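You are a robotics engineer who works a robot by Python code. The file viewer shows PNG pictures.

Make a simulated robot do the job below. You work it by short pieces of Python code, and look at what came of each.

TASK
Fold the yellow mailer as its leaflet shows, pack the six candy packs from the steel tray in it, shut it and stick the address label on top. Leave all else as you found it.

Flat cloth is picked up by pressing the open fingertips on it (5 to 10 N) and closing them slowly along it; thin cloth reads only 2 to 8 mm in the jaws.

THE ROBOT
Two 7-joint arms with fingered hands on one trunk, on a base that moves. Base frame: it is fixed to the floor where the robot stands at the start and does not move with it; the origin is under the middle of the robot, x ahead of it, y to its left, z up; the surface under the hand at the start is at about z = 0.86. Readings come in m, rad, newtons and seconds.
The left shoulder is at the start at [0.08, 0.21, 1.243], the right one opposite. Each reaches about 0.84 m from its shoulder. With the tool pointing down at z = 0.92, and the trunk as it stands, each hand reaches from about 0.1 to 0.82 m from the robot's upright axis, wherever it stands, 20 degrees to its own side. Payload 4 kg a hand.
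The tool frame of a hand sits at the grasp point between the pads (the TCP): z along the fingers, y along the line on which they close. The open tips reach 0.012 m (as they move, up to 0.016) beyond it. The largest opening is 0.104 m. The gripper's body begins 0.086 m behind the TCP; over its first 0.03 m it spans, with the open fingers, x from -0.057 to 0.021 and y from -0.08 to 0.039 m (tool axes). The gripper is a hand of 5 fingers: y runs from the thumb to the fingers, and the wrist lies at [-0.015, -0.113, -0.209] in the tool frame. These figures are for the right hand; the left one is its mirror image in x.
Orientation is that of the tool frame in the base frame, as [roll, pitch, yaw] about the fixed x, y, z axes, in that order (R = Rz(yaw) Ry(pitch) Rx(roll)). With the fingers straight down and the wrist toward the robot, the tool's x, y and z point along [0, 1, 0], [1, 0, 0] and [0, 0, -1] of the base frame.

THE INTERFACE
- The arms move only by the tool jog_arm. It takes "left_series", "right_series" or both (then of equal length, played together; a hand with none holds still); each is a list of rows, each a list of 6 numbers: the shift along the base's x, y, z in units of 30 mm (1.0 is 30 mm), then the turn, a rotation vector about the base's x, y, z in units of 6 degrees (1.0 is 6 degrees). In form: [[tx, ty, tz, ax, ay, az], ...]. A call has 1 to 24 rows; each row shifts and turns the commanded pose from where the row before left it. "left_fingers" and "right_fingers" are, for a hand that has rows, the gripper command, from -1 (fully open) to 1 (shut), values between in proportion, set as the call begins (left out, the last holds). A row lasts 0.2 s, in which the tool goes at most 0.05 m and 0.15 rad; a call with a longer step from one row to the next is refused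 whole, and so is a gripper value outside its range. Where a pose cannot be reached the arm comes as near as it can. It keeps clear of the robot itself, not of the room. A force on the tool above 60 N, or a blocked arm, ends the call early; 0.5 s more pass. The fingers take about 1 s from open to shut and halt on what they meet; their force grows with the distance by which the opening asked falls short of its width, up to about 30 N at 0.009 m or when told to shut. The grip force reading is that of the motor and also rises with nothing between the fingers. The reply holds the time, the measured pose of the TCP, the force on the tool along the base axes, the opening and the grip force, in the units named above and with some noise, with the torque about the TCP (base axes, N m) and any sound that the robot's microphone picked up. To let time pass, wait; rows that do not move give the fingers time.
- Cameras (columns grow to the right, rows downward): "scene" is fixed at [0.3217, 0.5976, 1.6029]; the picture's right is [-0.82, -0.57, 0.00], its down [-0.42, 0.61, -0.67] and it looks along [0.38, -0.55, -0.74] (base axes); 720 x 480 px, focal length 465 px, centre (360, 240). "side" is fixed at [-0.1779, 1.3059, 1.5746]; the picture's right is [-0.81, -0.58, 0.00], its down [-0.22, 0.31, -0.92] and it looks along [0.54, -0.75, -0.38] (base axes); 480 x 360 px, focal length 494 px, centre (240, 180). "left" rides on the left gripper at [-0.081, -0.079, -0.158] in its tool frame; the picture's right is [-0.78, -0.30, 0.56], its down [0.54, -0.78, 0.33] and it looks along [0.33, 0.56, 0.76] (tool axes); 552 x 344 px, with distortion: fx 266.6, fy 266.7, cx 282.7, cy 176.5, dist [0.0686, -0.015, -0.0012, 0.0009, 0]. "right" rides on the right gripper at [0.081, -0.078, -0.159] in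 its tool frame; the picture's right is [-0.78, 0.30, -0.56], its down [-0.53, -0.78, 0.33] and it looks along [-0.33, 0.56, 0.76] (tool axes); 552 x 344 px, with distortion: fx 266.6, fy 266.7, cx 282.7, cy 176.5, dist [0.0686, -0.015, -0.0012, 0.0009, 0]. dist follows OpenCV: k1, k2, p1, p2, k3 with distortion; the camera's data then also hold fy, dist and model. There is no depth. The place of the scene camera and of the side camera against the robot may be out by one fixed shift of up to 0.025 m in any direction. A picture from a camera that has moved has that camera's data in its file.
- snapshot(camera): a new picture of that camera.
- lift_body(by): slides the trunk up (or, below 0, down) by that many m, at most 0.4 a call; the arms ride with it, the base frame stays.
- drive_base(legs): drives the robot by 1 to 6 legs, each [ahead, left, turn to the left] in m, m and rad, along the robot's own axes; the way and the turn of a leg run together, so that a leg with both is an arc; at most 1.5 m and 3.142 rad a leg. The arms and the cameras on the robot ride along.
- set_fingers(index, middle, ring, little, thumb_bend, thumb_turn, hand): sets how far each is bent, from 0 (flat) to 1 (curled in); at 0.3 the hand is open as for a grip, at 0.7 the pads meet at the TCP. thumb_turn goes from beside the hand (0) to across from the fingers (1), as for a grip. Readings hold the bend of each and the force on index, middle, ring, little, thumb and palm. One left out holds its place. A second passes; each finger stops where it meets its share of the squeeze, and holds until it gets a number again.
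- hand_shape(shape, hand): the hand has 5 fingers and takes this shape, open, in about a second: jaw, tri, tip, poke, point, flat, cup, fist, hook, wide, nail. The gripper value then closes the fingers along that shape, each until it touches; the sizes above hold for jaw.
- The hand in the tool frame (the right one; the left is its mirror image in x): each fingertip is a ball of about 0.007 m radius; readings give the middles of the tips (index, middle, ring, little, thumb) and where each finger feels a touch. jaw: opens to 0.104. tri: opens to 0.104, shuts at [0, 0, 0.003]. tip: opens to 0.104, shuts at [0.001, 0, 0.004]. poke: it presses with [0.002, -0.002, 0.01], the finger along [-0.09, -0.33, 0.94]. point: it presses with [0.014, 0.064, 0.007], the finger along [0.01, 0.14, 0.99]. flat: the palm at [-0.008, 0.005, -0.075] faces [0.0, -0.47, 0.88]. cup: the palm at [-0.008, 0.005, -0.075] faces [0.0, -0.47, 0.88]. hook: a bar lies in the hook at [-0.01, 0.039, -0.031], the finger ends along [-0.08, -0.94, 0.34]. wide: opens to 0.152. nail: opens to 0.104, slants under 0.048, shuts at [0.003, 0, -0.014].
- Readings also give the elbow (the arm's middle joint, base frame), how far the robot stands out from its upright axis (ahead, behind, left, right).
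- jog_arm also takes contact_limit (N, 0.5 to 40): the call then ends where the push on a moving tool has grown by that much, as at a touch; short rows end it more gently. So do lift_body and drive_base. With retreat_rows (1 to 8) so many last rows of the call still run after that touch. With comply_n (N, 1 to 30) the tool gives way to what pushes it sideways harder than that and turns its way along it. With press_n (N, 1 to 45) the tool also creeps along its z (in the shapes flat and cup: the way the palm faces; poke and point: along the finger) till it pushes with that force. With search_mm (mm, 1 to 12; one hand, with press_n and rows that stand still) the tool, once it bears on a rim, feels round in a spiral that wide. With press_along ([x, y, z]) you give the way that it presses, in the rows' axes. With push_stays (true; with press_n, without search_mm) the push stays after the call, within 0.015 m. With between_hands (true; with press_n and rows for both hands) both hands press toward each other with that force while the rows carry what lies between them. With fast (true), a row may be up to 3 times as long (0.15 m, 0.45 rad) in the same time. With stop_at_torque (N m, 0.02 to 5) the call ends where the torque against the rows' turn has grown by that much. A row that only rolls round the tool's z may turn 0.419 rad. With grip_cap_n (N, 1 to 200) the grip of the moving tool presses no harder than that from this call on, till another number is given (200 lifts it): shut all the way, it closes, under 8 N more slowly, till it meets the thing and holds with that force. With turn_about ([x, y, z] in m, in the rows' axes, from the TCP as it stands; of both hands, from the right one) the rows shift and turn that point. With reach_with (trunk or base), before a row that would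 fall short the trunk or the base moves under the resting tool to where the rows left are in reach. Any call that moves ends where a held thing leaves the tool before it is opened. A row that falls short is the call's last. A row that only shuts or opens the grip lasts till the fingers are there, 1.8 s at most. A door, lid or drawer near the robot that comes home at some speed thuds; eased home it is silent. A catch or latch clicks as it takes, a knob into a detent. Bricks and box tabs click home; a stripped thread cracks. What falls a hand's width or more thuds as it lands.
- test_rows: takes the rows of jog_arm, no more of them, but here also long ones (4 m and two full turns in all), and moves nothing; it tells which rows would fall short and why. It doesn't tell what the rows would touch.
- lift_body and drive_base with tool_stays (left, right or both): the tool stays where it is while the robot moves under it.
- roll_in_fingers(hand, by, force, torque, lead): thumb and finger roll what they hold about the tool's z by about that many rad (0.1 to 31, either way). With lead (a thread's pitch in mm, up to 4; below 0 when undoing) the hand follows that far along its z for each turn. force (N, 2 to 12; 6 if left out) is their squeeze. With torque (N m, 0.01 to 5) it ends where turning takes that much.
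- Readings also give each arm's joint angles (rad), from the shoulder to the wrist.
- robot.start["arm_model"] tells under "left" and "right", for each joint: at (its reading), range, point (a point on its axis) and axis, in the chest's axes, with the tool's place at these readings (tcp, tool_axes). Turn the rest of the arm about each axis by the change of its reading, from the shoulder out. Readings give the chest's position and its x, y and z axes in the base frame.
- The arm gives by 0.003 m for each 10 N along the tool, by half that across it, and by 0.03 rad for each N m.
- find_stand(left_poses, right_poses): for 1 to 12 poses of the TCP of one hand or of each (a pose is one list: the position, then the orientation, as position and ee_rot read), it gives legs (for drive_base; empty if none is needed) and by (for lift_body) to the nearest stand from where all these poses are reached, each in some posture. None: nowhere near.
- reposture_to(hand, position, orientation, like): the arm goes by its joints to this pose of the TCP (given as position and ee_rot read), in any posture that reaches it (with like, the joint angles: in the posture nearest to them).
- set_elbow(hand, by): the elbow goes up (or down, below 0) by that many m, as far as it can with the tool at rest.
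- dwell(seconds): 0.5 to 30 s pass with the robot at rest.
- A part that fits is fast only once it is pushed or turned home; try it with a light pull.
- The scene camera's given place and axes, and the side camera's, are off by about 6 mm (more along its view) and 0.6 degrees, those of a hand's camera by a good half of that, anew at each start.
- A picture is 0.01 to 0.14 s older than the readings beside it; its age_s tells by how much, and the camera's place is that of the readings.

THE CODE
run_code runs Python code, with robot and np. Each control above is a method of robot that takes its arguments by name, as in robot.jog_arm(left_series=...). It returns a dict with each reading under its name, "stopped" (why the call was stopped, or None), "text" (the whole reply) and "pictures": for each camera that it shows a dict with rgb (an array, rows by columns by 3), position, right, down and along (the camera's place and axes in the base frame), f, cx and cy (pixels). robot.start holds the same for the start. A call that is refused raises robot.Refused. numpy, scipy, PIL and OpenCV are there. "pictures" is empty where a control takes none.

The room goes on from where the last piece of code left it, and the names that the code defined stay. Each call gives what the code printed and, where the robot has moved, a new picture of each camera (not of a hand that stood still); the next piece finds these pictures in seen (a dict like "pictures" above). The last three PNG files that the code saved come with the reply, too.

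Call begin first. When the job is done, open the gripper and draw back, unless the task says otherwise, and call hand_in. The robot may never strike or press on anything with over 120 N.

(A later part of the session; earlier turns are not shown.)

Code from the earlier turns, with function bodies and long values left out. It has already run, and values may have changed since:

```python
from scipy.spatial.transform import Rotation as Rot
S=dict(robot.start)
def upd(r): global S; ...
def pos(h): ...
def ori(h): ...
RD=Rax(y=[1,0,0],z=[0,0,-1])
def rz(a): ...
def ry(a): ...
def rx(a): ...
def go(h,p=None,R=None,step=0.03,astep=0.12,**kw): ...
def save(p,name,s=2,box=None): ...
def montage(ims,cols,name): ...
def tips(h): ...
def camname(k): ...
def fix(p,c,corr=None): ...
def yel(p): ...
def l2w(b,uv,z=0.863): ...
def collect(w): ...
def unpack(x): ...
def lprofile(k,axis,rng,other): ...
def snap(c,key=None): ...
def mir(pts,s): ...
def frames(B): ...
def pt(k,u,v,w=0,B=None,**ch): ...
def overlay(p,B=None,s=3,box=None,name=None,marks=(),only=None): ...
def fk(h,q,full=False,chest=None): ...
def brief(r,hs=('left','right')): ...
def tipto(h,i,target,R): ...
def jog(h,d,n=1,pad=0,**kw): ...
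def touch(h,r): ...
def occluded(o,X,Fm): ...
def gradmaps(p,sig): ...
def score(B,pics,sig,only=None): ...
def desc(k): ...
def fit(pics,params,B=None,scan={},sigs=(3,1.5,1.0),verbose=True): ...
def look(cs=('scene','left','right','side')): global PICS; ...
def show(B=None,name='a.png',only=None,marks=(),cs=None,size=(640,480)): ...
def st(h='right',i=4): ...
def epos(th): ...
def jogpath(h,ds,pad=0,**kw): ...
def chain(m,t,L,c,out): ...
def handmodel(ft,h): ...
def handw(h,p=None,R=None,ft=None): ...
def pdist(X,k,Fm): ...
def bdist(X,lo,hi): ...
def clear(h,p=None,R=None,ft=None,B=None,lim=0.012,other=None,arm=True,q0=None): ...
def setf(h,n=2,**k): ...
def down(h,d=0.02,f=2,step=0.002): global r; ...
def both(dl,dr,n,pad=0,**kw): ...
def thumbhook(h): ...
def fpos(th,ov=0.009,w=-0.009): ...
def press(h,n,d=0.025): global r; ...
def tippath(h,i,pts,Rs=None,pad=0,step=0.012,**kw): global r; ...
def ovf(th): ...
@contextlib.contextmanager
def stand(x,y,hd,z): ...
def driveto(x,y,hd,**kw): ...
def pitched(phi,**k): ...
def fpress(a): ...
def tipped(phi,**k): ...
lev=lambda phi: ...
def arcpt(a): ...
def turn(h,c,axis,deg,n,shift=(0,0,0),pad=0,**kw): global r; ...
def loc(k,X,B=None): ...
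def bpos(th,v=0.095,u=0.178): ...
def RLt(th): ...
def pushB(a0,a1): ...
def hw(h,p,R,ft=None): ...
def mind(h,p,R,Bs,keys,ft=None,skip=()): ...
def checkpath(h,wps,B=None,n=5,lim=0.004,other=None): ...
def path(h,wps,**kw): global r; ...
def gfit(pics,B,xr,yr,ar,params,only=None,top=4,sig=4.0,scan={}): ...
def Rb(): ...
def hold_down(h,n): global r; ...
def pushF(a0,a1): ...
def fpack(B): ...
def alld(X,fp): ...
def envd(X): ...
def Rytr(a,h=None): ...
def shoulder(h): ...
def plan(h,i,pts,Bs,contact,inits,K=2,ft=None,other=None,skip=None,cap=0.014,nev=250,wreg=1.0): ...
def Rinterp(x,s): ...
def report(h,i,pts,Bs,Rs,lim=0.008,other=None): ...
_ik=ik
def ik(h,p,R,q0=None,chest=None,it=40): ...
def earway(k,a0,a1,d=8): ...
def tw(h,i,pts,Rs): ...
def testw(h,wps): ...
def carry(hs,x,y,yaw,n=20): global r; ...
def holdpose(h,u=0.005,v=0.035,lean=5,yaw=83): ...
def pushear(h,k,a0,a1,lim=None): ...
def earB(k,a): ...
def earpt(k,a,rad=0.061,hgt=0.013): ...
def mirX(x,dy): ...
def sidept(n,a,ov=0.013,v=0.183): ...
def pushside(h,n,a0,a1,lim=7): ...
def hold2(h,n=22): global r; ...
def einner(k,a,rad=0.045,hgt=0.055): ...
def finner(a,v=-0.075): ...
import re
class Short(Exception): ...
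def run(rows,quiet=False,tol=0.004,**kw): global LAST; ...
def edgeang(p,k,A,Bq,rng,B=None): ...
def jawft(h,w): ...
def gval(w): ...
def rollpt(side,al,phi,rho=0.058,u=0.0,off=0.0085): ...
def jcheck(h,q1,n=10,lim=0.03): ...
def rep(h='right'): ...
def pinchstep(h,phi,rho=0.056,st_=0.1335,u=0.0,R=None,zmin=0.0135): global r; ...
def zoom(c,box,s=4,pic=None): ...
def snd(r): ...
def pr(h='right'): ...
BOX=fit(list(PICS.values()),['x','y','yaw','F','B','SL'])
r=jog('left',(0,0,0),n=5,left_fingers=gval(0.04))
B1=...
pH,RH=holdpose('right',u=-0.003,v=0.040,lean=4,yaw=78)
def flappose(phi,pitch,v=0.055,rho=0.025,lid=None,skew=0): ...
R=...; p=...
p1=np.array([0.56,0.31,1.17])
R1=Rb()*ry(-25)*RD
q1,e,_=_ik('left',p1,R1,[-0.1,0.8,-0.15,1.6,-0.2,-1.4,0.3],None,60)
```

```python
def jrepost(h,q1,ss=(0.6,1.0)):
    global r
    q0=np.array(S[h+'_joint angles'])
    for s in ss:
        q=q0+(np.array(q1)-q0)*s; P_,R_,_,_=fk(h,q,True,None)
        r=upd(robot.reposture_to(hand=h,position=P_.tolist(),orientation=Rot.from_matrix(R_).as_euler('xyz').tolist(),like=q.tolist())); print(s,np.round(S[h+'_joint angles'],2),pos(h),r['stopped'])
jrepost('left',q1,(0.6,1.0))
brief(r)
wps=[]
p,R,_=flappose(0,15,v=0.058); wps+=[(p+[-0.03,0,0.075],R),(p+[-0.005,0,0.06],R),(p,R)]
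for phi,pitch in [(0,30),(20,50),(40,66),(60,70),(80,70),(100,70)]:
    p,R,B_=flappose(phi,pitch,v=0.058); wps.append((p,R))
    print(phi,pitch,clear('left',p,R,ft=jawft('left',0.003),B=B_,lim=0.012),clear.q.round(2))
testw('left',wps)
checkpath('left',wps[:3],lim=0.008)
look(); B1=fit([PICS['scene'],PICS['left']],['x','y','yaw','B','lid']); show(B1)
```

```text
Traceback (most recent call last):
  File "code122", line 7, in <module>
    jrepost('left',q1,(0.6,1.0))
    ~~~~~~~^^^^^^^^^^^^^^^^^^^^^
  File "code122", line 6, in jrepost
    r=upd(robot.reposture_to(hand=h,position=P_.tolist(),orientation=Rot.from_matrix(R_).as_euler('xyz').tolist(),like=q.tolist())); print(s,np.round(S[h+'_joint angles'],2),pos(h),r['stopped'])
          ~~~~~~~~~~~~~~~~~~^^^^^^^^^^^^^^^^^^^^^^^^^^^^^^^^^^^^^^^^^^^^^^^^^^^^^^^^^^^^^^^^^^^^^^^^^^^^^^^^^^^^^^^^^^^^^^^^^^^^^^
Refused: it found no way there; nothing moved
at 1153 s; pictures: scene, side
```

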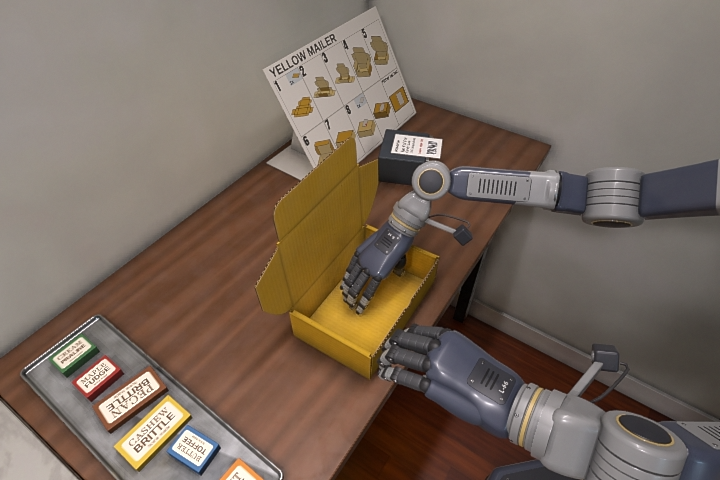

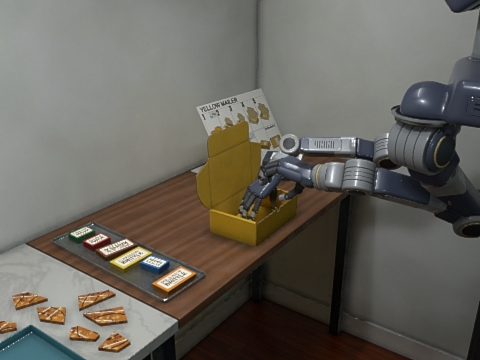

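```python
r=upd(robot.set_elbow(hand='left',by=-0.15)); brief(r); print(S['left_joint angles'])
jcheck('left',q1,lim=0.04)
```

```text
t 1153.5 stopped: None
  left [0.4193, 0.3562, 1.0819] [140.0, -0.2, 89.7] F [-0.5, -0.1, -0.2] w 0.0416 ff [0.1, 0.1, 0.0, 0.1, 0.1, 0.0] elb [-0.0, 0.18, 1.06]
  right [0.5936, 0.1485, 0.8707] [176.9, 4.7, 169.8] F [-2.8, -4.0, 24.7] w 0.1004 ff [0.0, 18.2, 0.1, 0.0, 6.6, 0.0] elb [0.3, -0.1, 1.08]
   >> right_touch: [-, [-0.0075, 0.063, 0.0107], -, -, [-0.0008, -0.0645, 0.0041]]
[1.258, -0.77, -0.899, 2.473, 0.379, -0.892, -0.958]
0.0 [0.417 0.356 1.084] elb [-0.01  0.18  1.07] 
0.1 [0.412 0.343 1.046] elb [-0.02  0.22  1.04] 
0.2 [0.411 0.343 1.017] elb [-0.02  0.26  1.01] 
0.3 [0.415 0.351 0.999] elb [-0.01  0.31  0.99] 
0.4 [0.428 0.362 0.992] elb [0.02 0.34 0.98] 
0.5 [0.447 0.372 0.998] elb [0.05 0.38 0.97] 
0.6 [0.472 0.377 1.017] elb [0.09 0.4  0.97] 
0.7 [0.498 0.373 1.045] elb [0.13 0.41 0.98] 
0.8 [0.523 0.36  1.082] elb [0.18 0.41 0.99] 
0.9 [0.543 0.338 1.126] elb [0.22 0.39 1.01] 
1.0 [0.556 0.309 1.173] elb [0.26 0.37 1.04]
at 1154 s; pictures: scene, side
```

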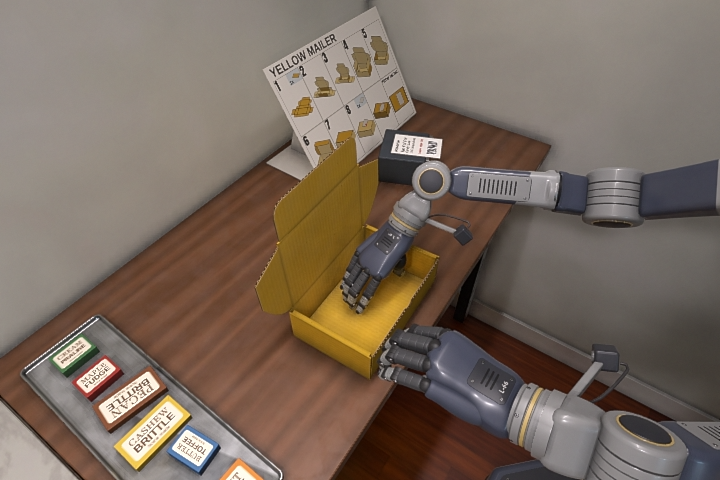

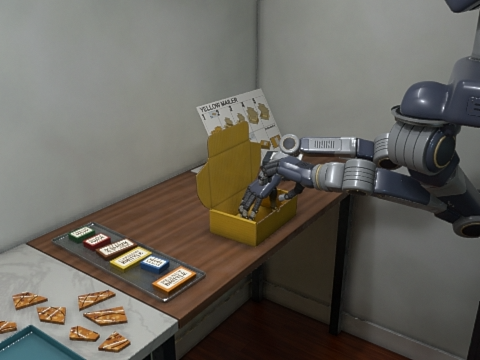

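```python
w=[(np.array([0.54,0.45,1.02]),ori('left'))]
checkpath('left',w,lim=0.03); testw('left',w)
path('left',w,step=0.02); brief(r,('left',)); print(S['left_joint angles'])
r=upd(robot.set_elbow(hand='left',by=-0.15)); brief(r,('left',)); print(S['left_joint angles'])
jcheck('left',q1,lim=0.04)
```

```text
left 0 0.8  j1:1.78
every row is in reach
t 1156.4 stopped: None
  left [0.5443, 0.4487, 1.0181] [140.0, 0.0, 89.7] F [0.7, 0.0, -0.3] w 0.0416 ff [0.1, 0.0, 0.0, 0.1, 0.0, 0.0] elb [0.06, 0.4, 0.97]
   >> right_touch: [-, [-0.0068, 0.062, 0.0105], -, -, [-0.0003, -0.0661, 0.0041]]
[1.454, 0.08, -1.161, 1.932, 0.499, -0.672, -0.398]
t 1156.8 stopped: None
  left [0.5442, 0.4486, 1.0183] [140.0, -0.2, 89.8] F [0.4, -0.4, 0.4] w 0.0416 ff [0.0, 0.0, 0.0, 0.0, 0.0, 0.1] elb [0.06, 0.4, 0.97]
   >> right_touch: [-, [-0.0076, 0.0622, 0.0113], -, -, [0.0001, -0.0663, 0.0038]]
[1.454, 0.079, -1.162, 1.934, 0.499, -0.672, -0.398]
0.0 [0.542 0.451 1.021] elb [0.06 0.4  0.97] 
0.1 [0.542 0.443 1.015] elb [0.07 0.42 0.97] 
0.2 [0.544 0.438 1.016] elb [0.08 0.43 0.98] 
0.3 [0.548 0.432 1.024] elb [0.1  0.45 0.98] 
0.4 [0.554 0.425 1.038] elb [0.12 0.45 0.99] 
0.5 [0.561 0.415 1.057] elb [0.15 0.46 0.99] 
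0.6 [0.566 0.401 1.079] elb [0.18 0.45 1.  ] 
0.7 [0.57  0.383 1.104] elb [0.2  0.44 1.01] 
0.8 [0.57  0.361 1.129] elb [0.23 0.42 1.02] 
0.9 [0.566 0.337 1.152] elb [0.25 0.4  1.03] 
1.0 [0.558 0.31  1.173] elb [0.26 0.37 1.04]
at 1157 s; pictures: scene, left, side
```

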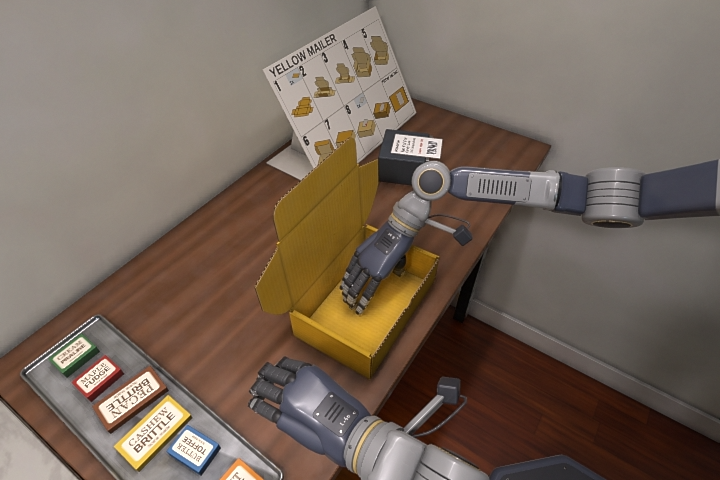

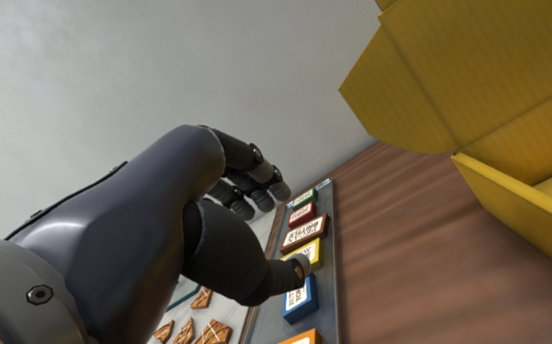

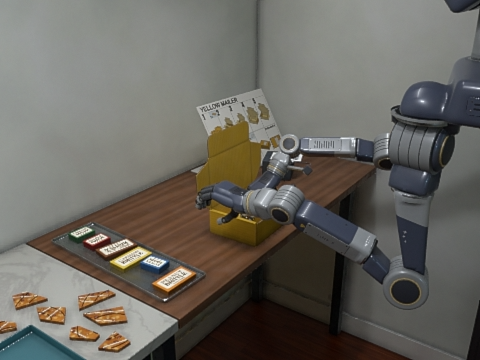

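```python
jrepost('left',q1,(1.0,))
brief(r)
wps=[]
p,R,_=flappose(0,15,v=0.058); wps+=[(p+[-0.03,0,0.075],R),(p+[-0.005,0,0.06],R),(p,R)]
for phi,pitch in [(0,30),(20,50),(40,66),(60,70),(80,70),(100,70)]:
    p,R,B_=flappose(phi,pitch,v=0.058); wps.append((p,R))
    print(phi,pitch,clear('left',p,R,ft=jawft('left',0.003),B=B_,lim=0.012),clear.q.round(2))
testw('left',wps)
checkpath('left',wps[:3],lim=0.008)
look(); B1=fit([PICS['scene'],PICS['left']],['x','y','yaw','B','lid']); show(B1)
```

```text
1.0 [ 0.69  1.3  -1.2   1.97  0.45 -1.52  1.04] [0.5579 0.309  1.1731] None
t 1159.9 stopped: None
  left [0.5579, 0.309, 1.1731] [154.9, -0.1, 92.3] F [0.3, -0.8, -1.0] w 0.0416 ff [0.1, 0.1, 0.0, 0.0, 0.1, 0.0] elb [0.29, 0.58, 1.18]
  right [0.5953, 0.1491, 0.8701] [176.8, 4.8, 169.8] F [-3.7, -3.3, 22.5] w 0.1002 ff [0.0, 17.3, 0.0, 0.0, 5.2, 0.1] elb [0.3, -0.1, 1.08]
   >> right_touch: [-, [-0.0075, 0.0619, 0.0102], -, -, [-0.0001, -0.0654, 0.0028]]
0 30 T/lM:-8 [ 0.4   1.25 -1.31  1.43  0.2  -1.15  1.13]
20 50 T/lM:-8 [ 0.48  1.06 -1.46  1.54 -0.4  -1.06  1.44]
40 66 T/lM:-6 [ 0.5   0.92 -1.55  1.47 -0.93 -1.05  1.76]
60 70 T/lD:-1 [ 0.51  0.88 -1.59  1.44 -1.07 -1.07  1.85]
80 70 T/mD:-0 [ 0.52  0.87 -1.6   1.43 -1.09 -1.08  1.87]
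100 70 T/tM:-6 [ 0.51  0.86 -1.61  1.42 -1.12 -1.08  1.89]
every row is in reach
fit {'x': 0.595, 'y': 0.1885, 'yaw': 2.5, 'B': 87.1, 'lid': -0.7} score 187.5
at 1160 s; pictures: scene, left, side, a.png
```

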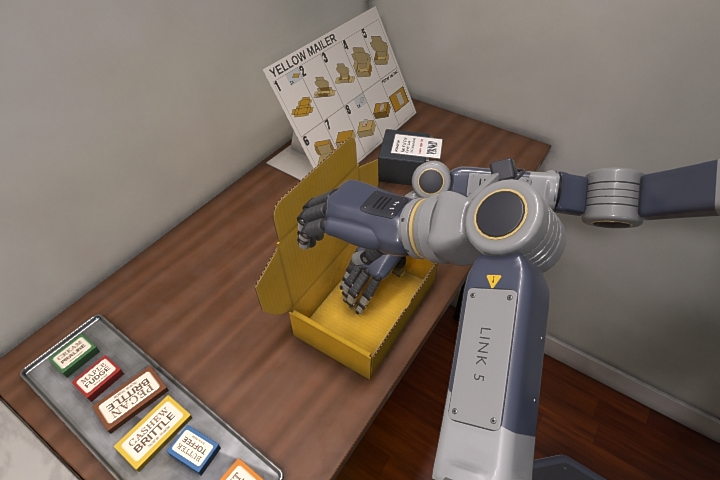

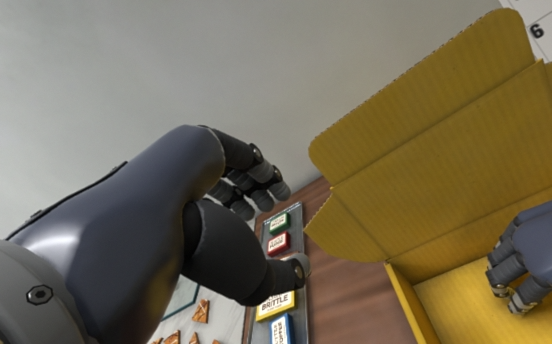

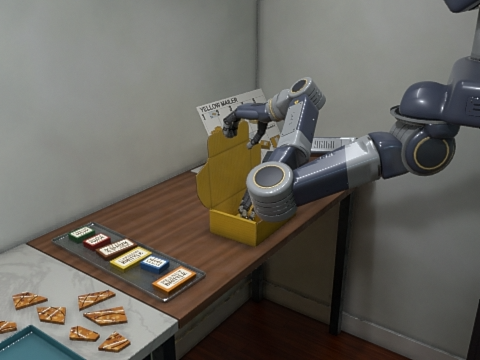

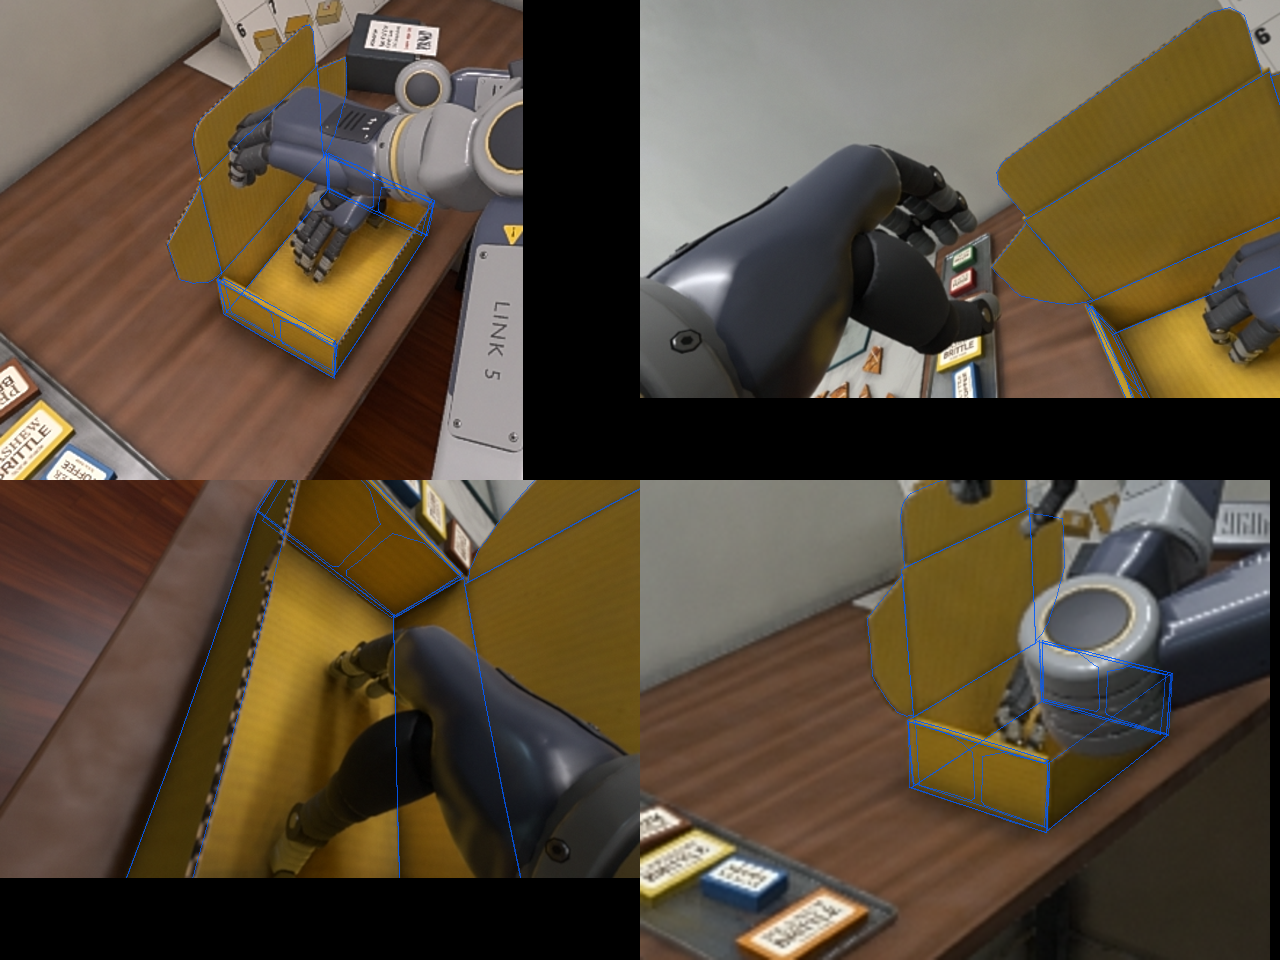

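```python
BOX.update({k:B1[k] for k in('x','y','yaw','B','lid')})
p,R,_=flappose(0,15,v=0.058)
path('left',[(p+[-0.03,0,0.08],R),(p+[-0.003,0,0.065],R)],left_fingers=gval(0.05),step=0.02)
path('left',[(p,R)],step=0.012); rep('left')
r=jog('left',(0,0,0),n=7,left_fingers=1,grip_cap_n=25); rep('left')
def repm(h='left'):
    print('F',S[h+'_ft_force'],'M',S[h+'_moment'],'ff',S[h+'_finger forces'],'w',S[h+'_gripper_width'],'| hold',S[('left' if h=='right' else 'right')+'_ft_force'],r['stopped'])
for phi,pitch in [(3,28),(10,40),(20,50)]:
    p,R,B_=flappose(phi,pitch,v=0.058); path('left',[(p,R)],step=0.004,astep=0.06); print(phi,pitch,end=' '); repm()
    if r['stopped'] or np.linalg.norm(S['left_ft_force'])>18: break
look(); B1=fit([PICS['scene'],PICS['left'],PICS['side']],['B','lid','T'],B=dict(BOX,T=20),scan={'T':(0,40,2)}); show(B1)
```

```text
[0.7154 0.263  1.1178] F [0.5, -1.5, 0.5] ff [0.1, 0.0, 0.0, 0.1, 0.0, 0.0] w 0.0497 | hold [-2.6, -3.4, 23.4] None
[0.6869 0.2619 1.11  ] F [-0.6, 0.8, 0.4] ff [9.3, 5.6, 5.3, 2.2, 22.8, 0.0] w 0.0008 | hold [-2.9, -2.9, 23.1] None
3 28 F [-1.9, 1.2, -2.5] M [-0.01, 0.2, -0.33] ff [9.4, 4.7, 6.5, 4.2, 27.1, 0.1] w 0.0006 | hold [-2.8, -4.4, 23.8] None
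10 40 F [-2.4, 2.2, 0.0] M [-0.01, 0.35, -0.4] ff [8.4, 4.2, 6.9, 5.2, 28.6, 0.0] w 0.0003 | hold [-3.8, -3.0, 23.5] None
20 50 F [-2.4, 2.6, -0.1] M [-0.04, 0.36, -0.41] ff [8.0, 4.1, 7.6, 3.8, 27.8, 0.1] w 0.0002 | hold [-2.5, -3.9, 24.7] None
fit {'B': 84.3, 'lid': 4.1, 'T': 25.7} score 138.9
at 1172 s; pictures: scene, left, side, a.png
```

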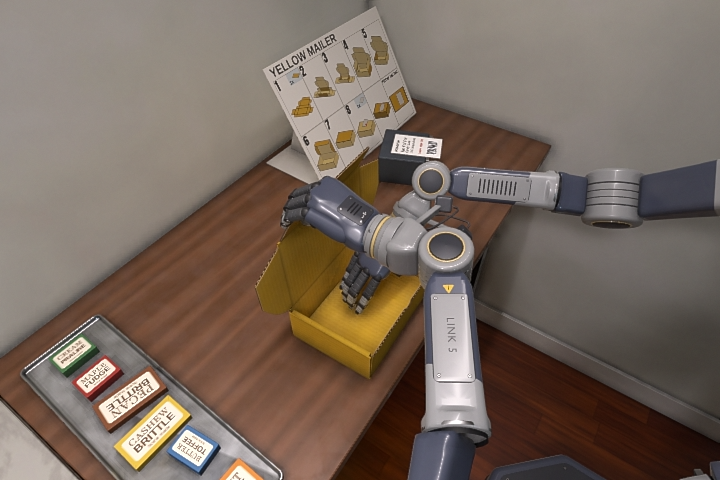

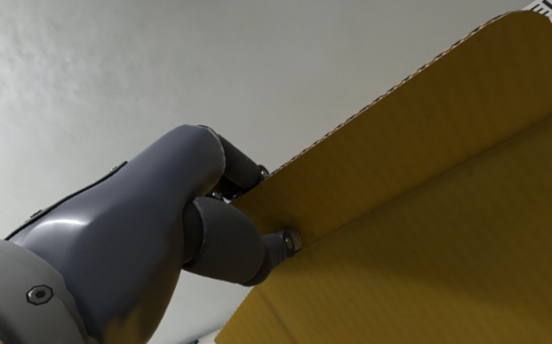

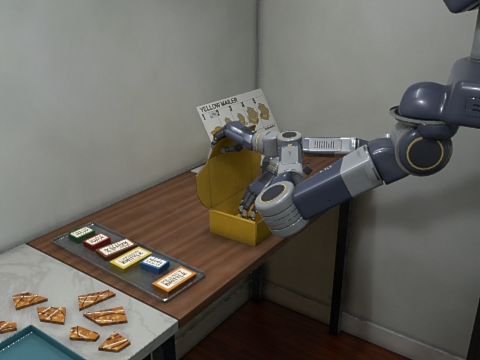

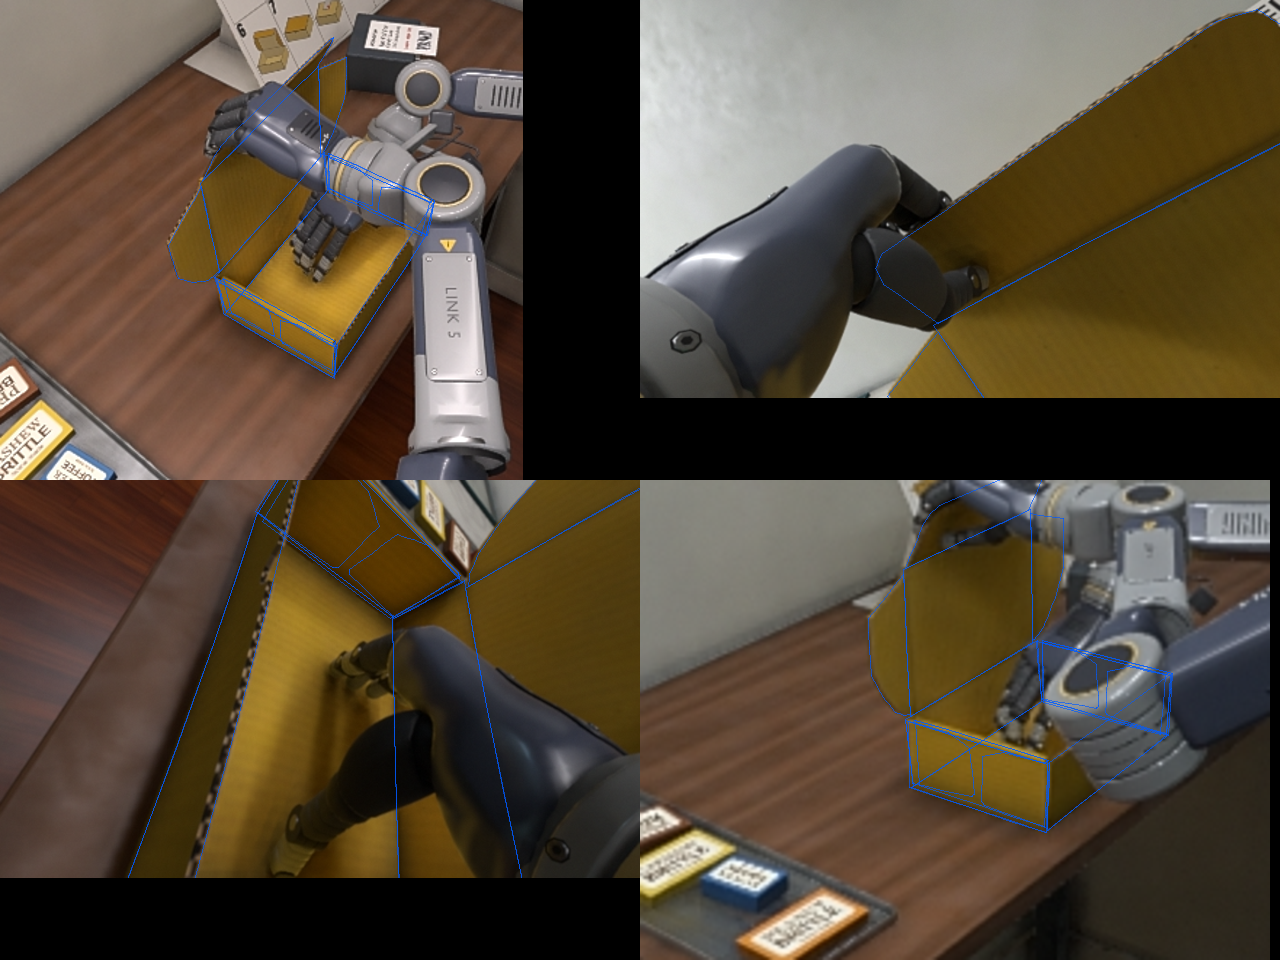

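```python
for phi,pitch in [(36,62),(48,72),(60,78),(74,80),(88,80),(100,80)]:
    p,R,B_=flappose(phi,pitch,v=0.058); c=clear('left',p,R,B=B_,lim=0.012)
    print('  ',c)
    m=re.search(r'other-20:\S+?:(-?\d+)',c)
    if m and int(m.group(1))<-8: break
    path('left',[(p,R)],step=0.003,astep=0.05); print(phi,pitch,end=' '); repm()
    if r['stopped'] or np.linalg.norm(S['left_ft_force'])>18: break
look(); B1=fit([PICS['scene'],PICS['left'],PICS['side']],['lid','T'],B=dict(BOX,T=90),scan={'T':(50,120,2)}); show(B1)
```

```text
T/lM:-9
36 62 F [-1.9, 2.6, 0.1] M [0.17, 0.35, -0.44] ff [7.4, 3.8, 7.3, 6.1, 28.4, 0.1] w 0.0002 | hold [-2.6, -3.9, 23.0] None
   T/lD:-8
48 72 F [-2.4, 2.4, -0.5] M [0.2, 0.32, -0.36] ff [8.0, 4.4, 7.2, 5.1, 26.6, 0.1] w 0.0002 | hold [-1.8, -4.6, 23.7] None
   T/rD:-7
60 78 F [-2.5, 1.8, 5.0] M [0.38, 0.2, -0.23] ff [7.8, 5.7, 8.4, 5.0, 22.9, 0.1] w 0.0002 | hold [-2.0, -2.8, 23.1] None
   T/rD:-5 other-20:cam/cam:10
74 80 F [-1.0, 1.1, 9.2] M [0.35, 0.06, -0.14] ff [8.7, 7.7, 7.5, 3.1, 18.3, 0.1] w 0.0002 | hold [-1.0, -2.1, 22.5] None
   T/mD:-6 other-20:cam/cam:8
88 80 F [-0.7, -1.1, 13.9] M [0.28, -0.08, -0.09] ff [12.2, 14.3, 5.1, 0.6, 18.6, 0.0] w 0.0002 | hold [0.2, -2.8, 23.6] None
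   T/mD:-5 other-20:cam/cam:8
100 80 F [-1.1, 0.1, 18.6] M [0.18, -0.26, 0.02] ff [24.7, 22.0, 2.0, 1.7, 20.1, 0.1] w 0.0002 | hold [1.2, -2.4, 22.2] None
fit {'lid': 0.2, 'T': 94.8} score 157.2
at 1179 s; pictures: scene, left, side, a.png
```

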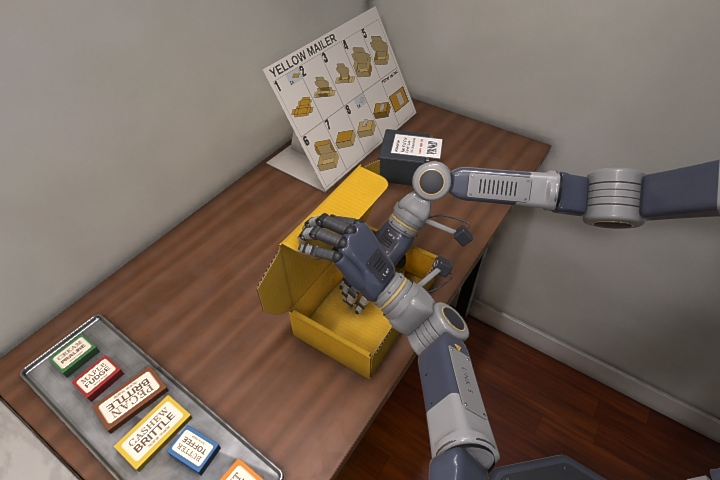

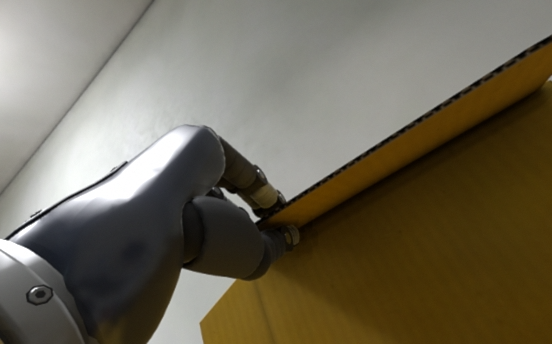

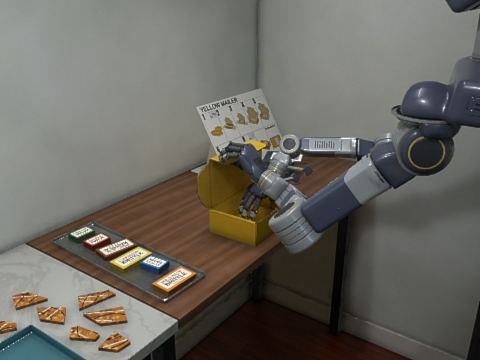

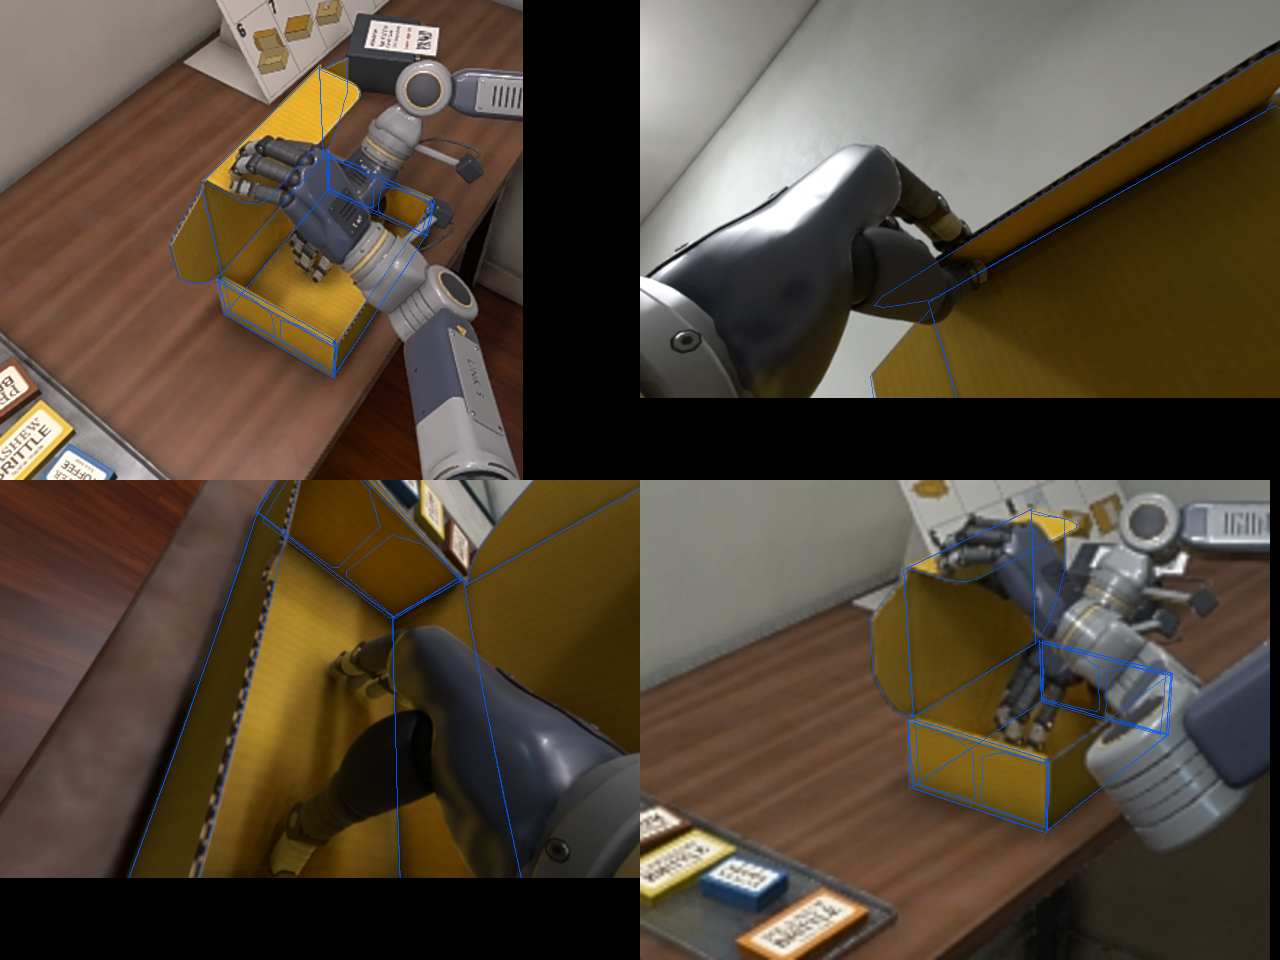

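```python
for phi,pitch in [(84,76),(70,68)]:
    p,R,B_=flappose(phi,pitch,v=0.058); path('left',[(p,R)],step=0.003,astep=0.05); print(phi,pitch,end=' '); repm()
r=jog('left',(0,0,0),n=5,left_fingers=gval(0.045)); repm()
go('left',pos('left')-ori('left').apply([0,0,0.075]),step=0.015)
look(); B1=fit([PICS['scene'],PICS['left'],PICS['side']],['x','y','yaw','B','lid','T'],B=dict(BOX,T=66),scan={'T':(50,100,2)}); show(B1)
```

```text
84 76 F [-0.2, -1.9, 17.0] M [0.16, -0.28, 0.03] ff [24.9, 22.1, 1.6, 1.1, 20.7, 0.0] w 0.0002 | hold [-0.3, -2.0, 22.8] None
70 68 F [-0.2, -1.5, 12.3] M [0.18, -0.2, -0.01] ff [23.3, 18.7, 1.4, 1.3, 21.3, 0.0] w 0.0002 | hold [-0.4, -1.8, 25.0] None
F [0.5, -0.2, -0.1] M [0.0, -0.02, 0.0] ff [0.0, 0.0, 0.0, 0.0, 0.0, 0.1] w 0.0434 | hold [-1.4, -2.4, 24.7] None
t 1186.1 stopped: None
  left [0.5896, 0.2462, 1.113] [113.7, 0.5, 92.9] F [-0.4, -0.1, -0.4] w 0.0437 ff [0.0, 0.0, 0.1, 0.1, 0.1, 0.0] elb [0.25, 0.53, 1.07]
   >> right_touch: [-, [-0.0065, 0.0618, 0.0117], -, -, [0.0009, -0.066, 0.003]]
fit {'x': 0.5962, 'y': 0.1874, 'yaw': 2.3, 'B': 87.7, 'lid': -0.9, 'T': 62.4} score 193.3
at 1186 s; pictures: scene, left, side, a.png
```

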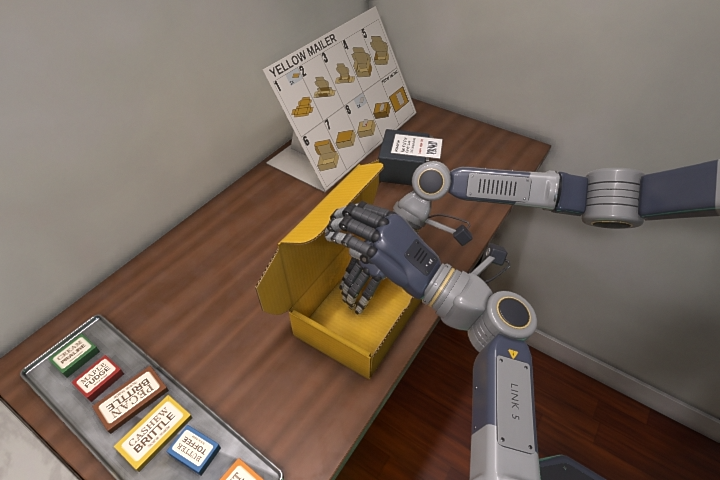

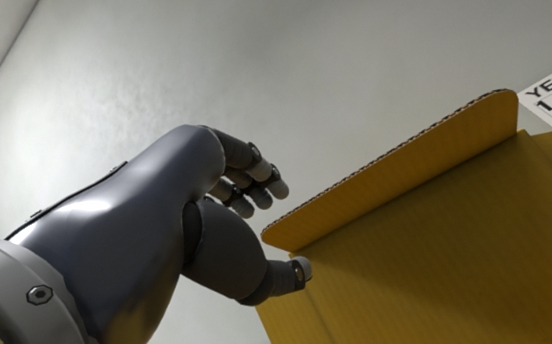

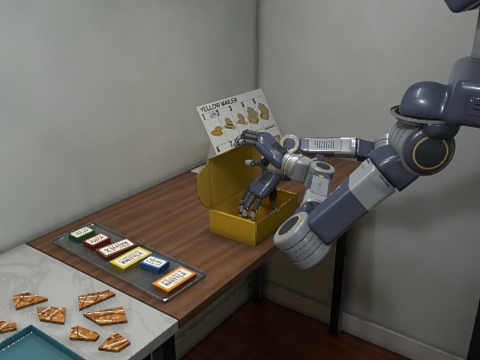

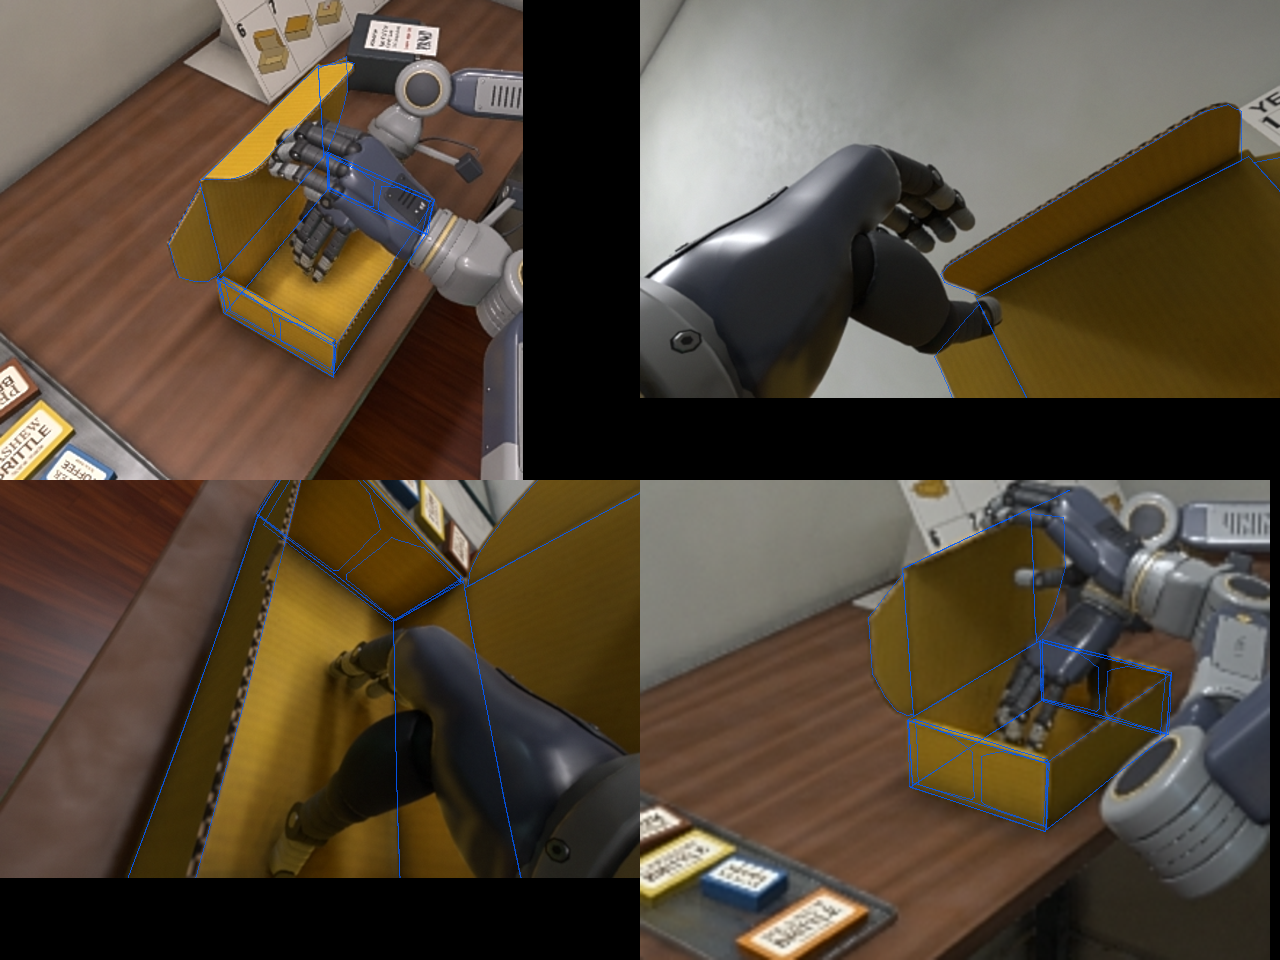

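```python
BOX.update(x=0.5955,y=0.188,yaw=2.4,B=87.4,lid=-0.8,T=62.4)
w=[(np.array([0.58,0.36,1.10]),Rb()*ry(-40)*RD),(np.array([0.62,0.46,1.08]),Rb()*rx(-20)*rz(-50)*RD)]
checkpath('left',w,lim=0.012); path('left',w,step=0.02); print(S['left_joint angles'])
r=upd(robot.hand_shape(shape='point',hand='left')); r=upd(robot.dwell(seconds=1.0)); print(S['left_fingertips'])
def wingpt(side,phi,a=0.072,rho=0.05,off=0.0085,**ch):
    sg=1 if side=='L' else -1; B_=dict(BOX,**{'W'+side:phi},**ch)
    return pt('W'+side,0.151+a,sg*(0.1122+rho),-off,B=B_),B_
phis=[5,25,50,75,100]
PT=[wingpt('L',f) for f in phis]
Rs=plan('left',0,[x[0] for x in PT],[x[1] for x in PT],['WL'],[[-60,25,0],[-90,25,0],[-30,10,-25]],K=2,nev=200)
for (X,B_),R in zip(PT,Rs): print(X.round(3),R.as_matrix()[:,2].round(2),clear('left',tipto('left',0,X,R),R,B=B_,lim=0.015),clear.q.round(2))
```

```text
left 1 0.6  j2:2.08
   left 1 1.0  j3:-2.53
[0.71, 1.175, -0.63, 0.82, 1.489, -1.517, -0.892]
[[-0.0138, 0.0616, -0.0001], [0.01, -0.0075, -0.0571], [0.0247, -0.0099, -0.063], [0.0363, -0.0097, -0.0674], [-0.0177, 0.0296, -0.0275]]
  init [-60.0, 25.0, 0.0, -60.0, 25.0, 0.0] -> [-42.0, 24.0, -41.0, -52.0, 24.0, -18.0] 2.9
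  init [-90.0, 25.0, 0.0, -90.0, 25.0, 0.0] -> [-43.0, 26.0, -40.0, -65.0, 26.0, -18.0] 5.1
  init [-30.0, 10.0, -25.0, -30.0, 10.0, -25.0] -> [-29.0, 3.0, -39.0, -29.0, 6.0, -31.0] 0.3
[0.679 0.354 1.006] [-0.27 -0.57 -0.77] WL/iD:0 [ 0.54  1.11 -0.65  0.57  1.49 -1.41 -0.54]
[0.661 0.352 1.007] [-0.24 -0.56 -0.8 ] WL/iD:-0 [ 0.61  1.02 -0.67  0.77  1.45 -1.4  -0.46]
[0.642 0.341 1.008] [-0.21 -0.54 -0.82] WL/iD:0 [ 0.67  0.93 -0.7   0.97  1.39 -1.38 -0.37]
[0.63  0.323 1.009] [-0.18 -0.52 -0.84] WL/iD:-0 [ 0.7   0.87 -0.74  1.12  1.34 -1.35 -0.3 ]
[0.626 0.301 1.009] [-0.16 -0.5  -0.85] WL/iD:0 [ 0.69  0.83 -0.76  1.22  1.28 -1.31 -0.24]
at 1194 s; pictures: scene, left, side
```

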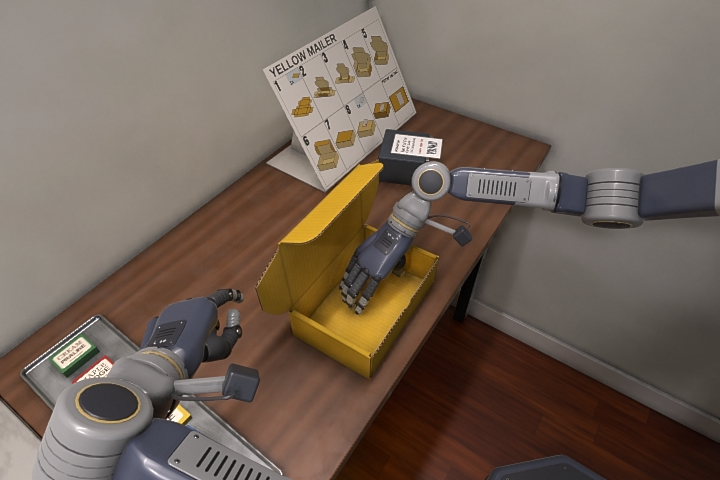

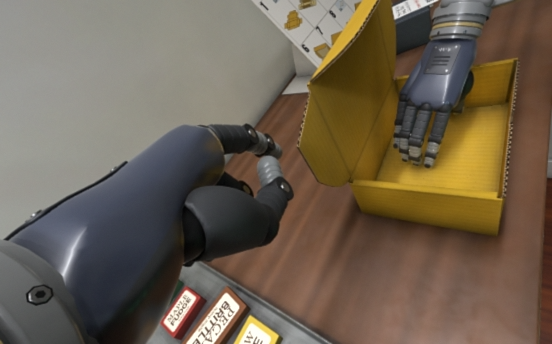

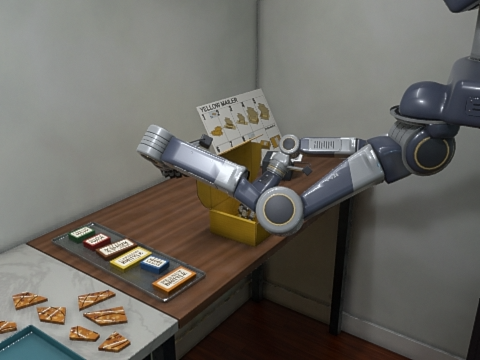

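```python
X0=PT[0][0]+[0.012,0,0]
w=tw('left',0,[X0+[0.0,0.05,0.02],X0],[Rs[0]]*2); checkpath('left',w,lim=0.008); testw('left',w)
path('left',w,step=0.015); rep('left')
RW=Rs
ph=[5,15,25,37,50,62,75,88,100]; Ri=Rinterp(np.array(plan.x).reshape(2,3),len(ph)) if False else [Rytr(np.array(plan.x).reshape(2,3)[0]*(1-s)+np.array(plan.x).reshape(2,3)[1]*s) for s in np.linspace(0,1,len(ph))]
for f,R in zip(ph,Ri):
    X,_=wingpt('L',f); tippath('left',0,[X],[R],step=0.006); print(f,end=' '); repm()
    if r['stopped'] or np.linalg.norm(S['left_ft_force'])>10: break
look(); B1=fit([PICS['scene'],PICS['left'],PICS['right']],['lid','WL'],B=dict(BOX,WL=95),scan={'WL':(60,120,2)}); show(B1)
```

```text
left 1 1.0 WL/tD:6
every row is in reach
[0.6535 0.4347 1.0309] F [-0.5, -0.2, 0.8] ff [0.0, 0.1, 0.1, 0.1, 0.0, 0.1] w 0.0958 | hold [-2.5, -5.0, 24.4] None
5 F [-0.3, 0.6, -0.8] M [0.0, -0.01, -0.01] ff [0.0, 0.0, 0.0, 0.1, 0.0, 0.0] w 0.0958 | hold [-2.8, -3.6, 24.8] None
15 F [0.4, 0.7, -0.1] M [0.01, 0.02, 0.05] ff [0.8, 0.0, 0.0, 0.0, 0.0, 0.1] w 0.0002 | hold [-3.0, -3.5, 24.6] None
25 F [1.8, -1.0, 0.0] M [-0.01, 0.02, 0.04] ff [1.4, 0.1, 0.0, 0.0, 0.0, 0.1] w 0.0961 | hold [-2.8, -2.9, 24.5] None
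37 F [1.2, 2.2, 0.9] M [-0.02, 0.04, 0.13] ff [2.1, 0.0, 0.0, 0.0, 0.0, 0.0] w 0.0961 | hold [-2.4, -4.9, 24.6] None
50 F [1.3, 3.9, -1.0] M [-0.04, 0.04, 0.28] ff [3.4, 0.0, 0.0, 0.0, 1.2, 0.0] w 0.0003 | hold [-2.9, -5.7, 24.7] None
62 F [2.6, 5.5, -0.8] M [-0.07, -0.07, 0.47] ff [7.6, 0.0, 0.1, 0.0, 2.8, 0.0] w 0.0003 | hold [-2.1, -5.2, 24.7] None
75 F [2.9, 4.7, -0.4] M [-0.04, 0.04, 0.24] ff [3.5, 0.1, 0.0, 0.0, 0.1, 0.1] w 0.0956 | hold [-3.5, -4.4, 23.9] None
88 F [0.1, 3.1, 0.7] M [-0.08, -0.07, 0.13] ff [3.4, 0.0, 0.1, 0.0, 0.0, 0.1] w 0.0956 | hold [-2.4, -3.9, 23.9] None
100 F [-0.4, 3.0, -0.1] M [-0.03, 0.03, 0.18] ff [2.7, 0.0, 0.0, 0.0, 0.0, 0.0] w 0.0 | hold [-2.4, -4.8, 25.2] None
fit {'lid': 6.6, 'WL': 108.0} score 306.4
at 1205 s; pictures: scene, left, side, a.png
```

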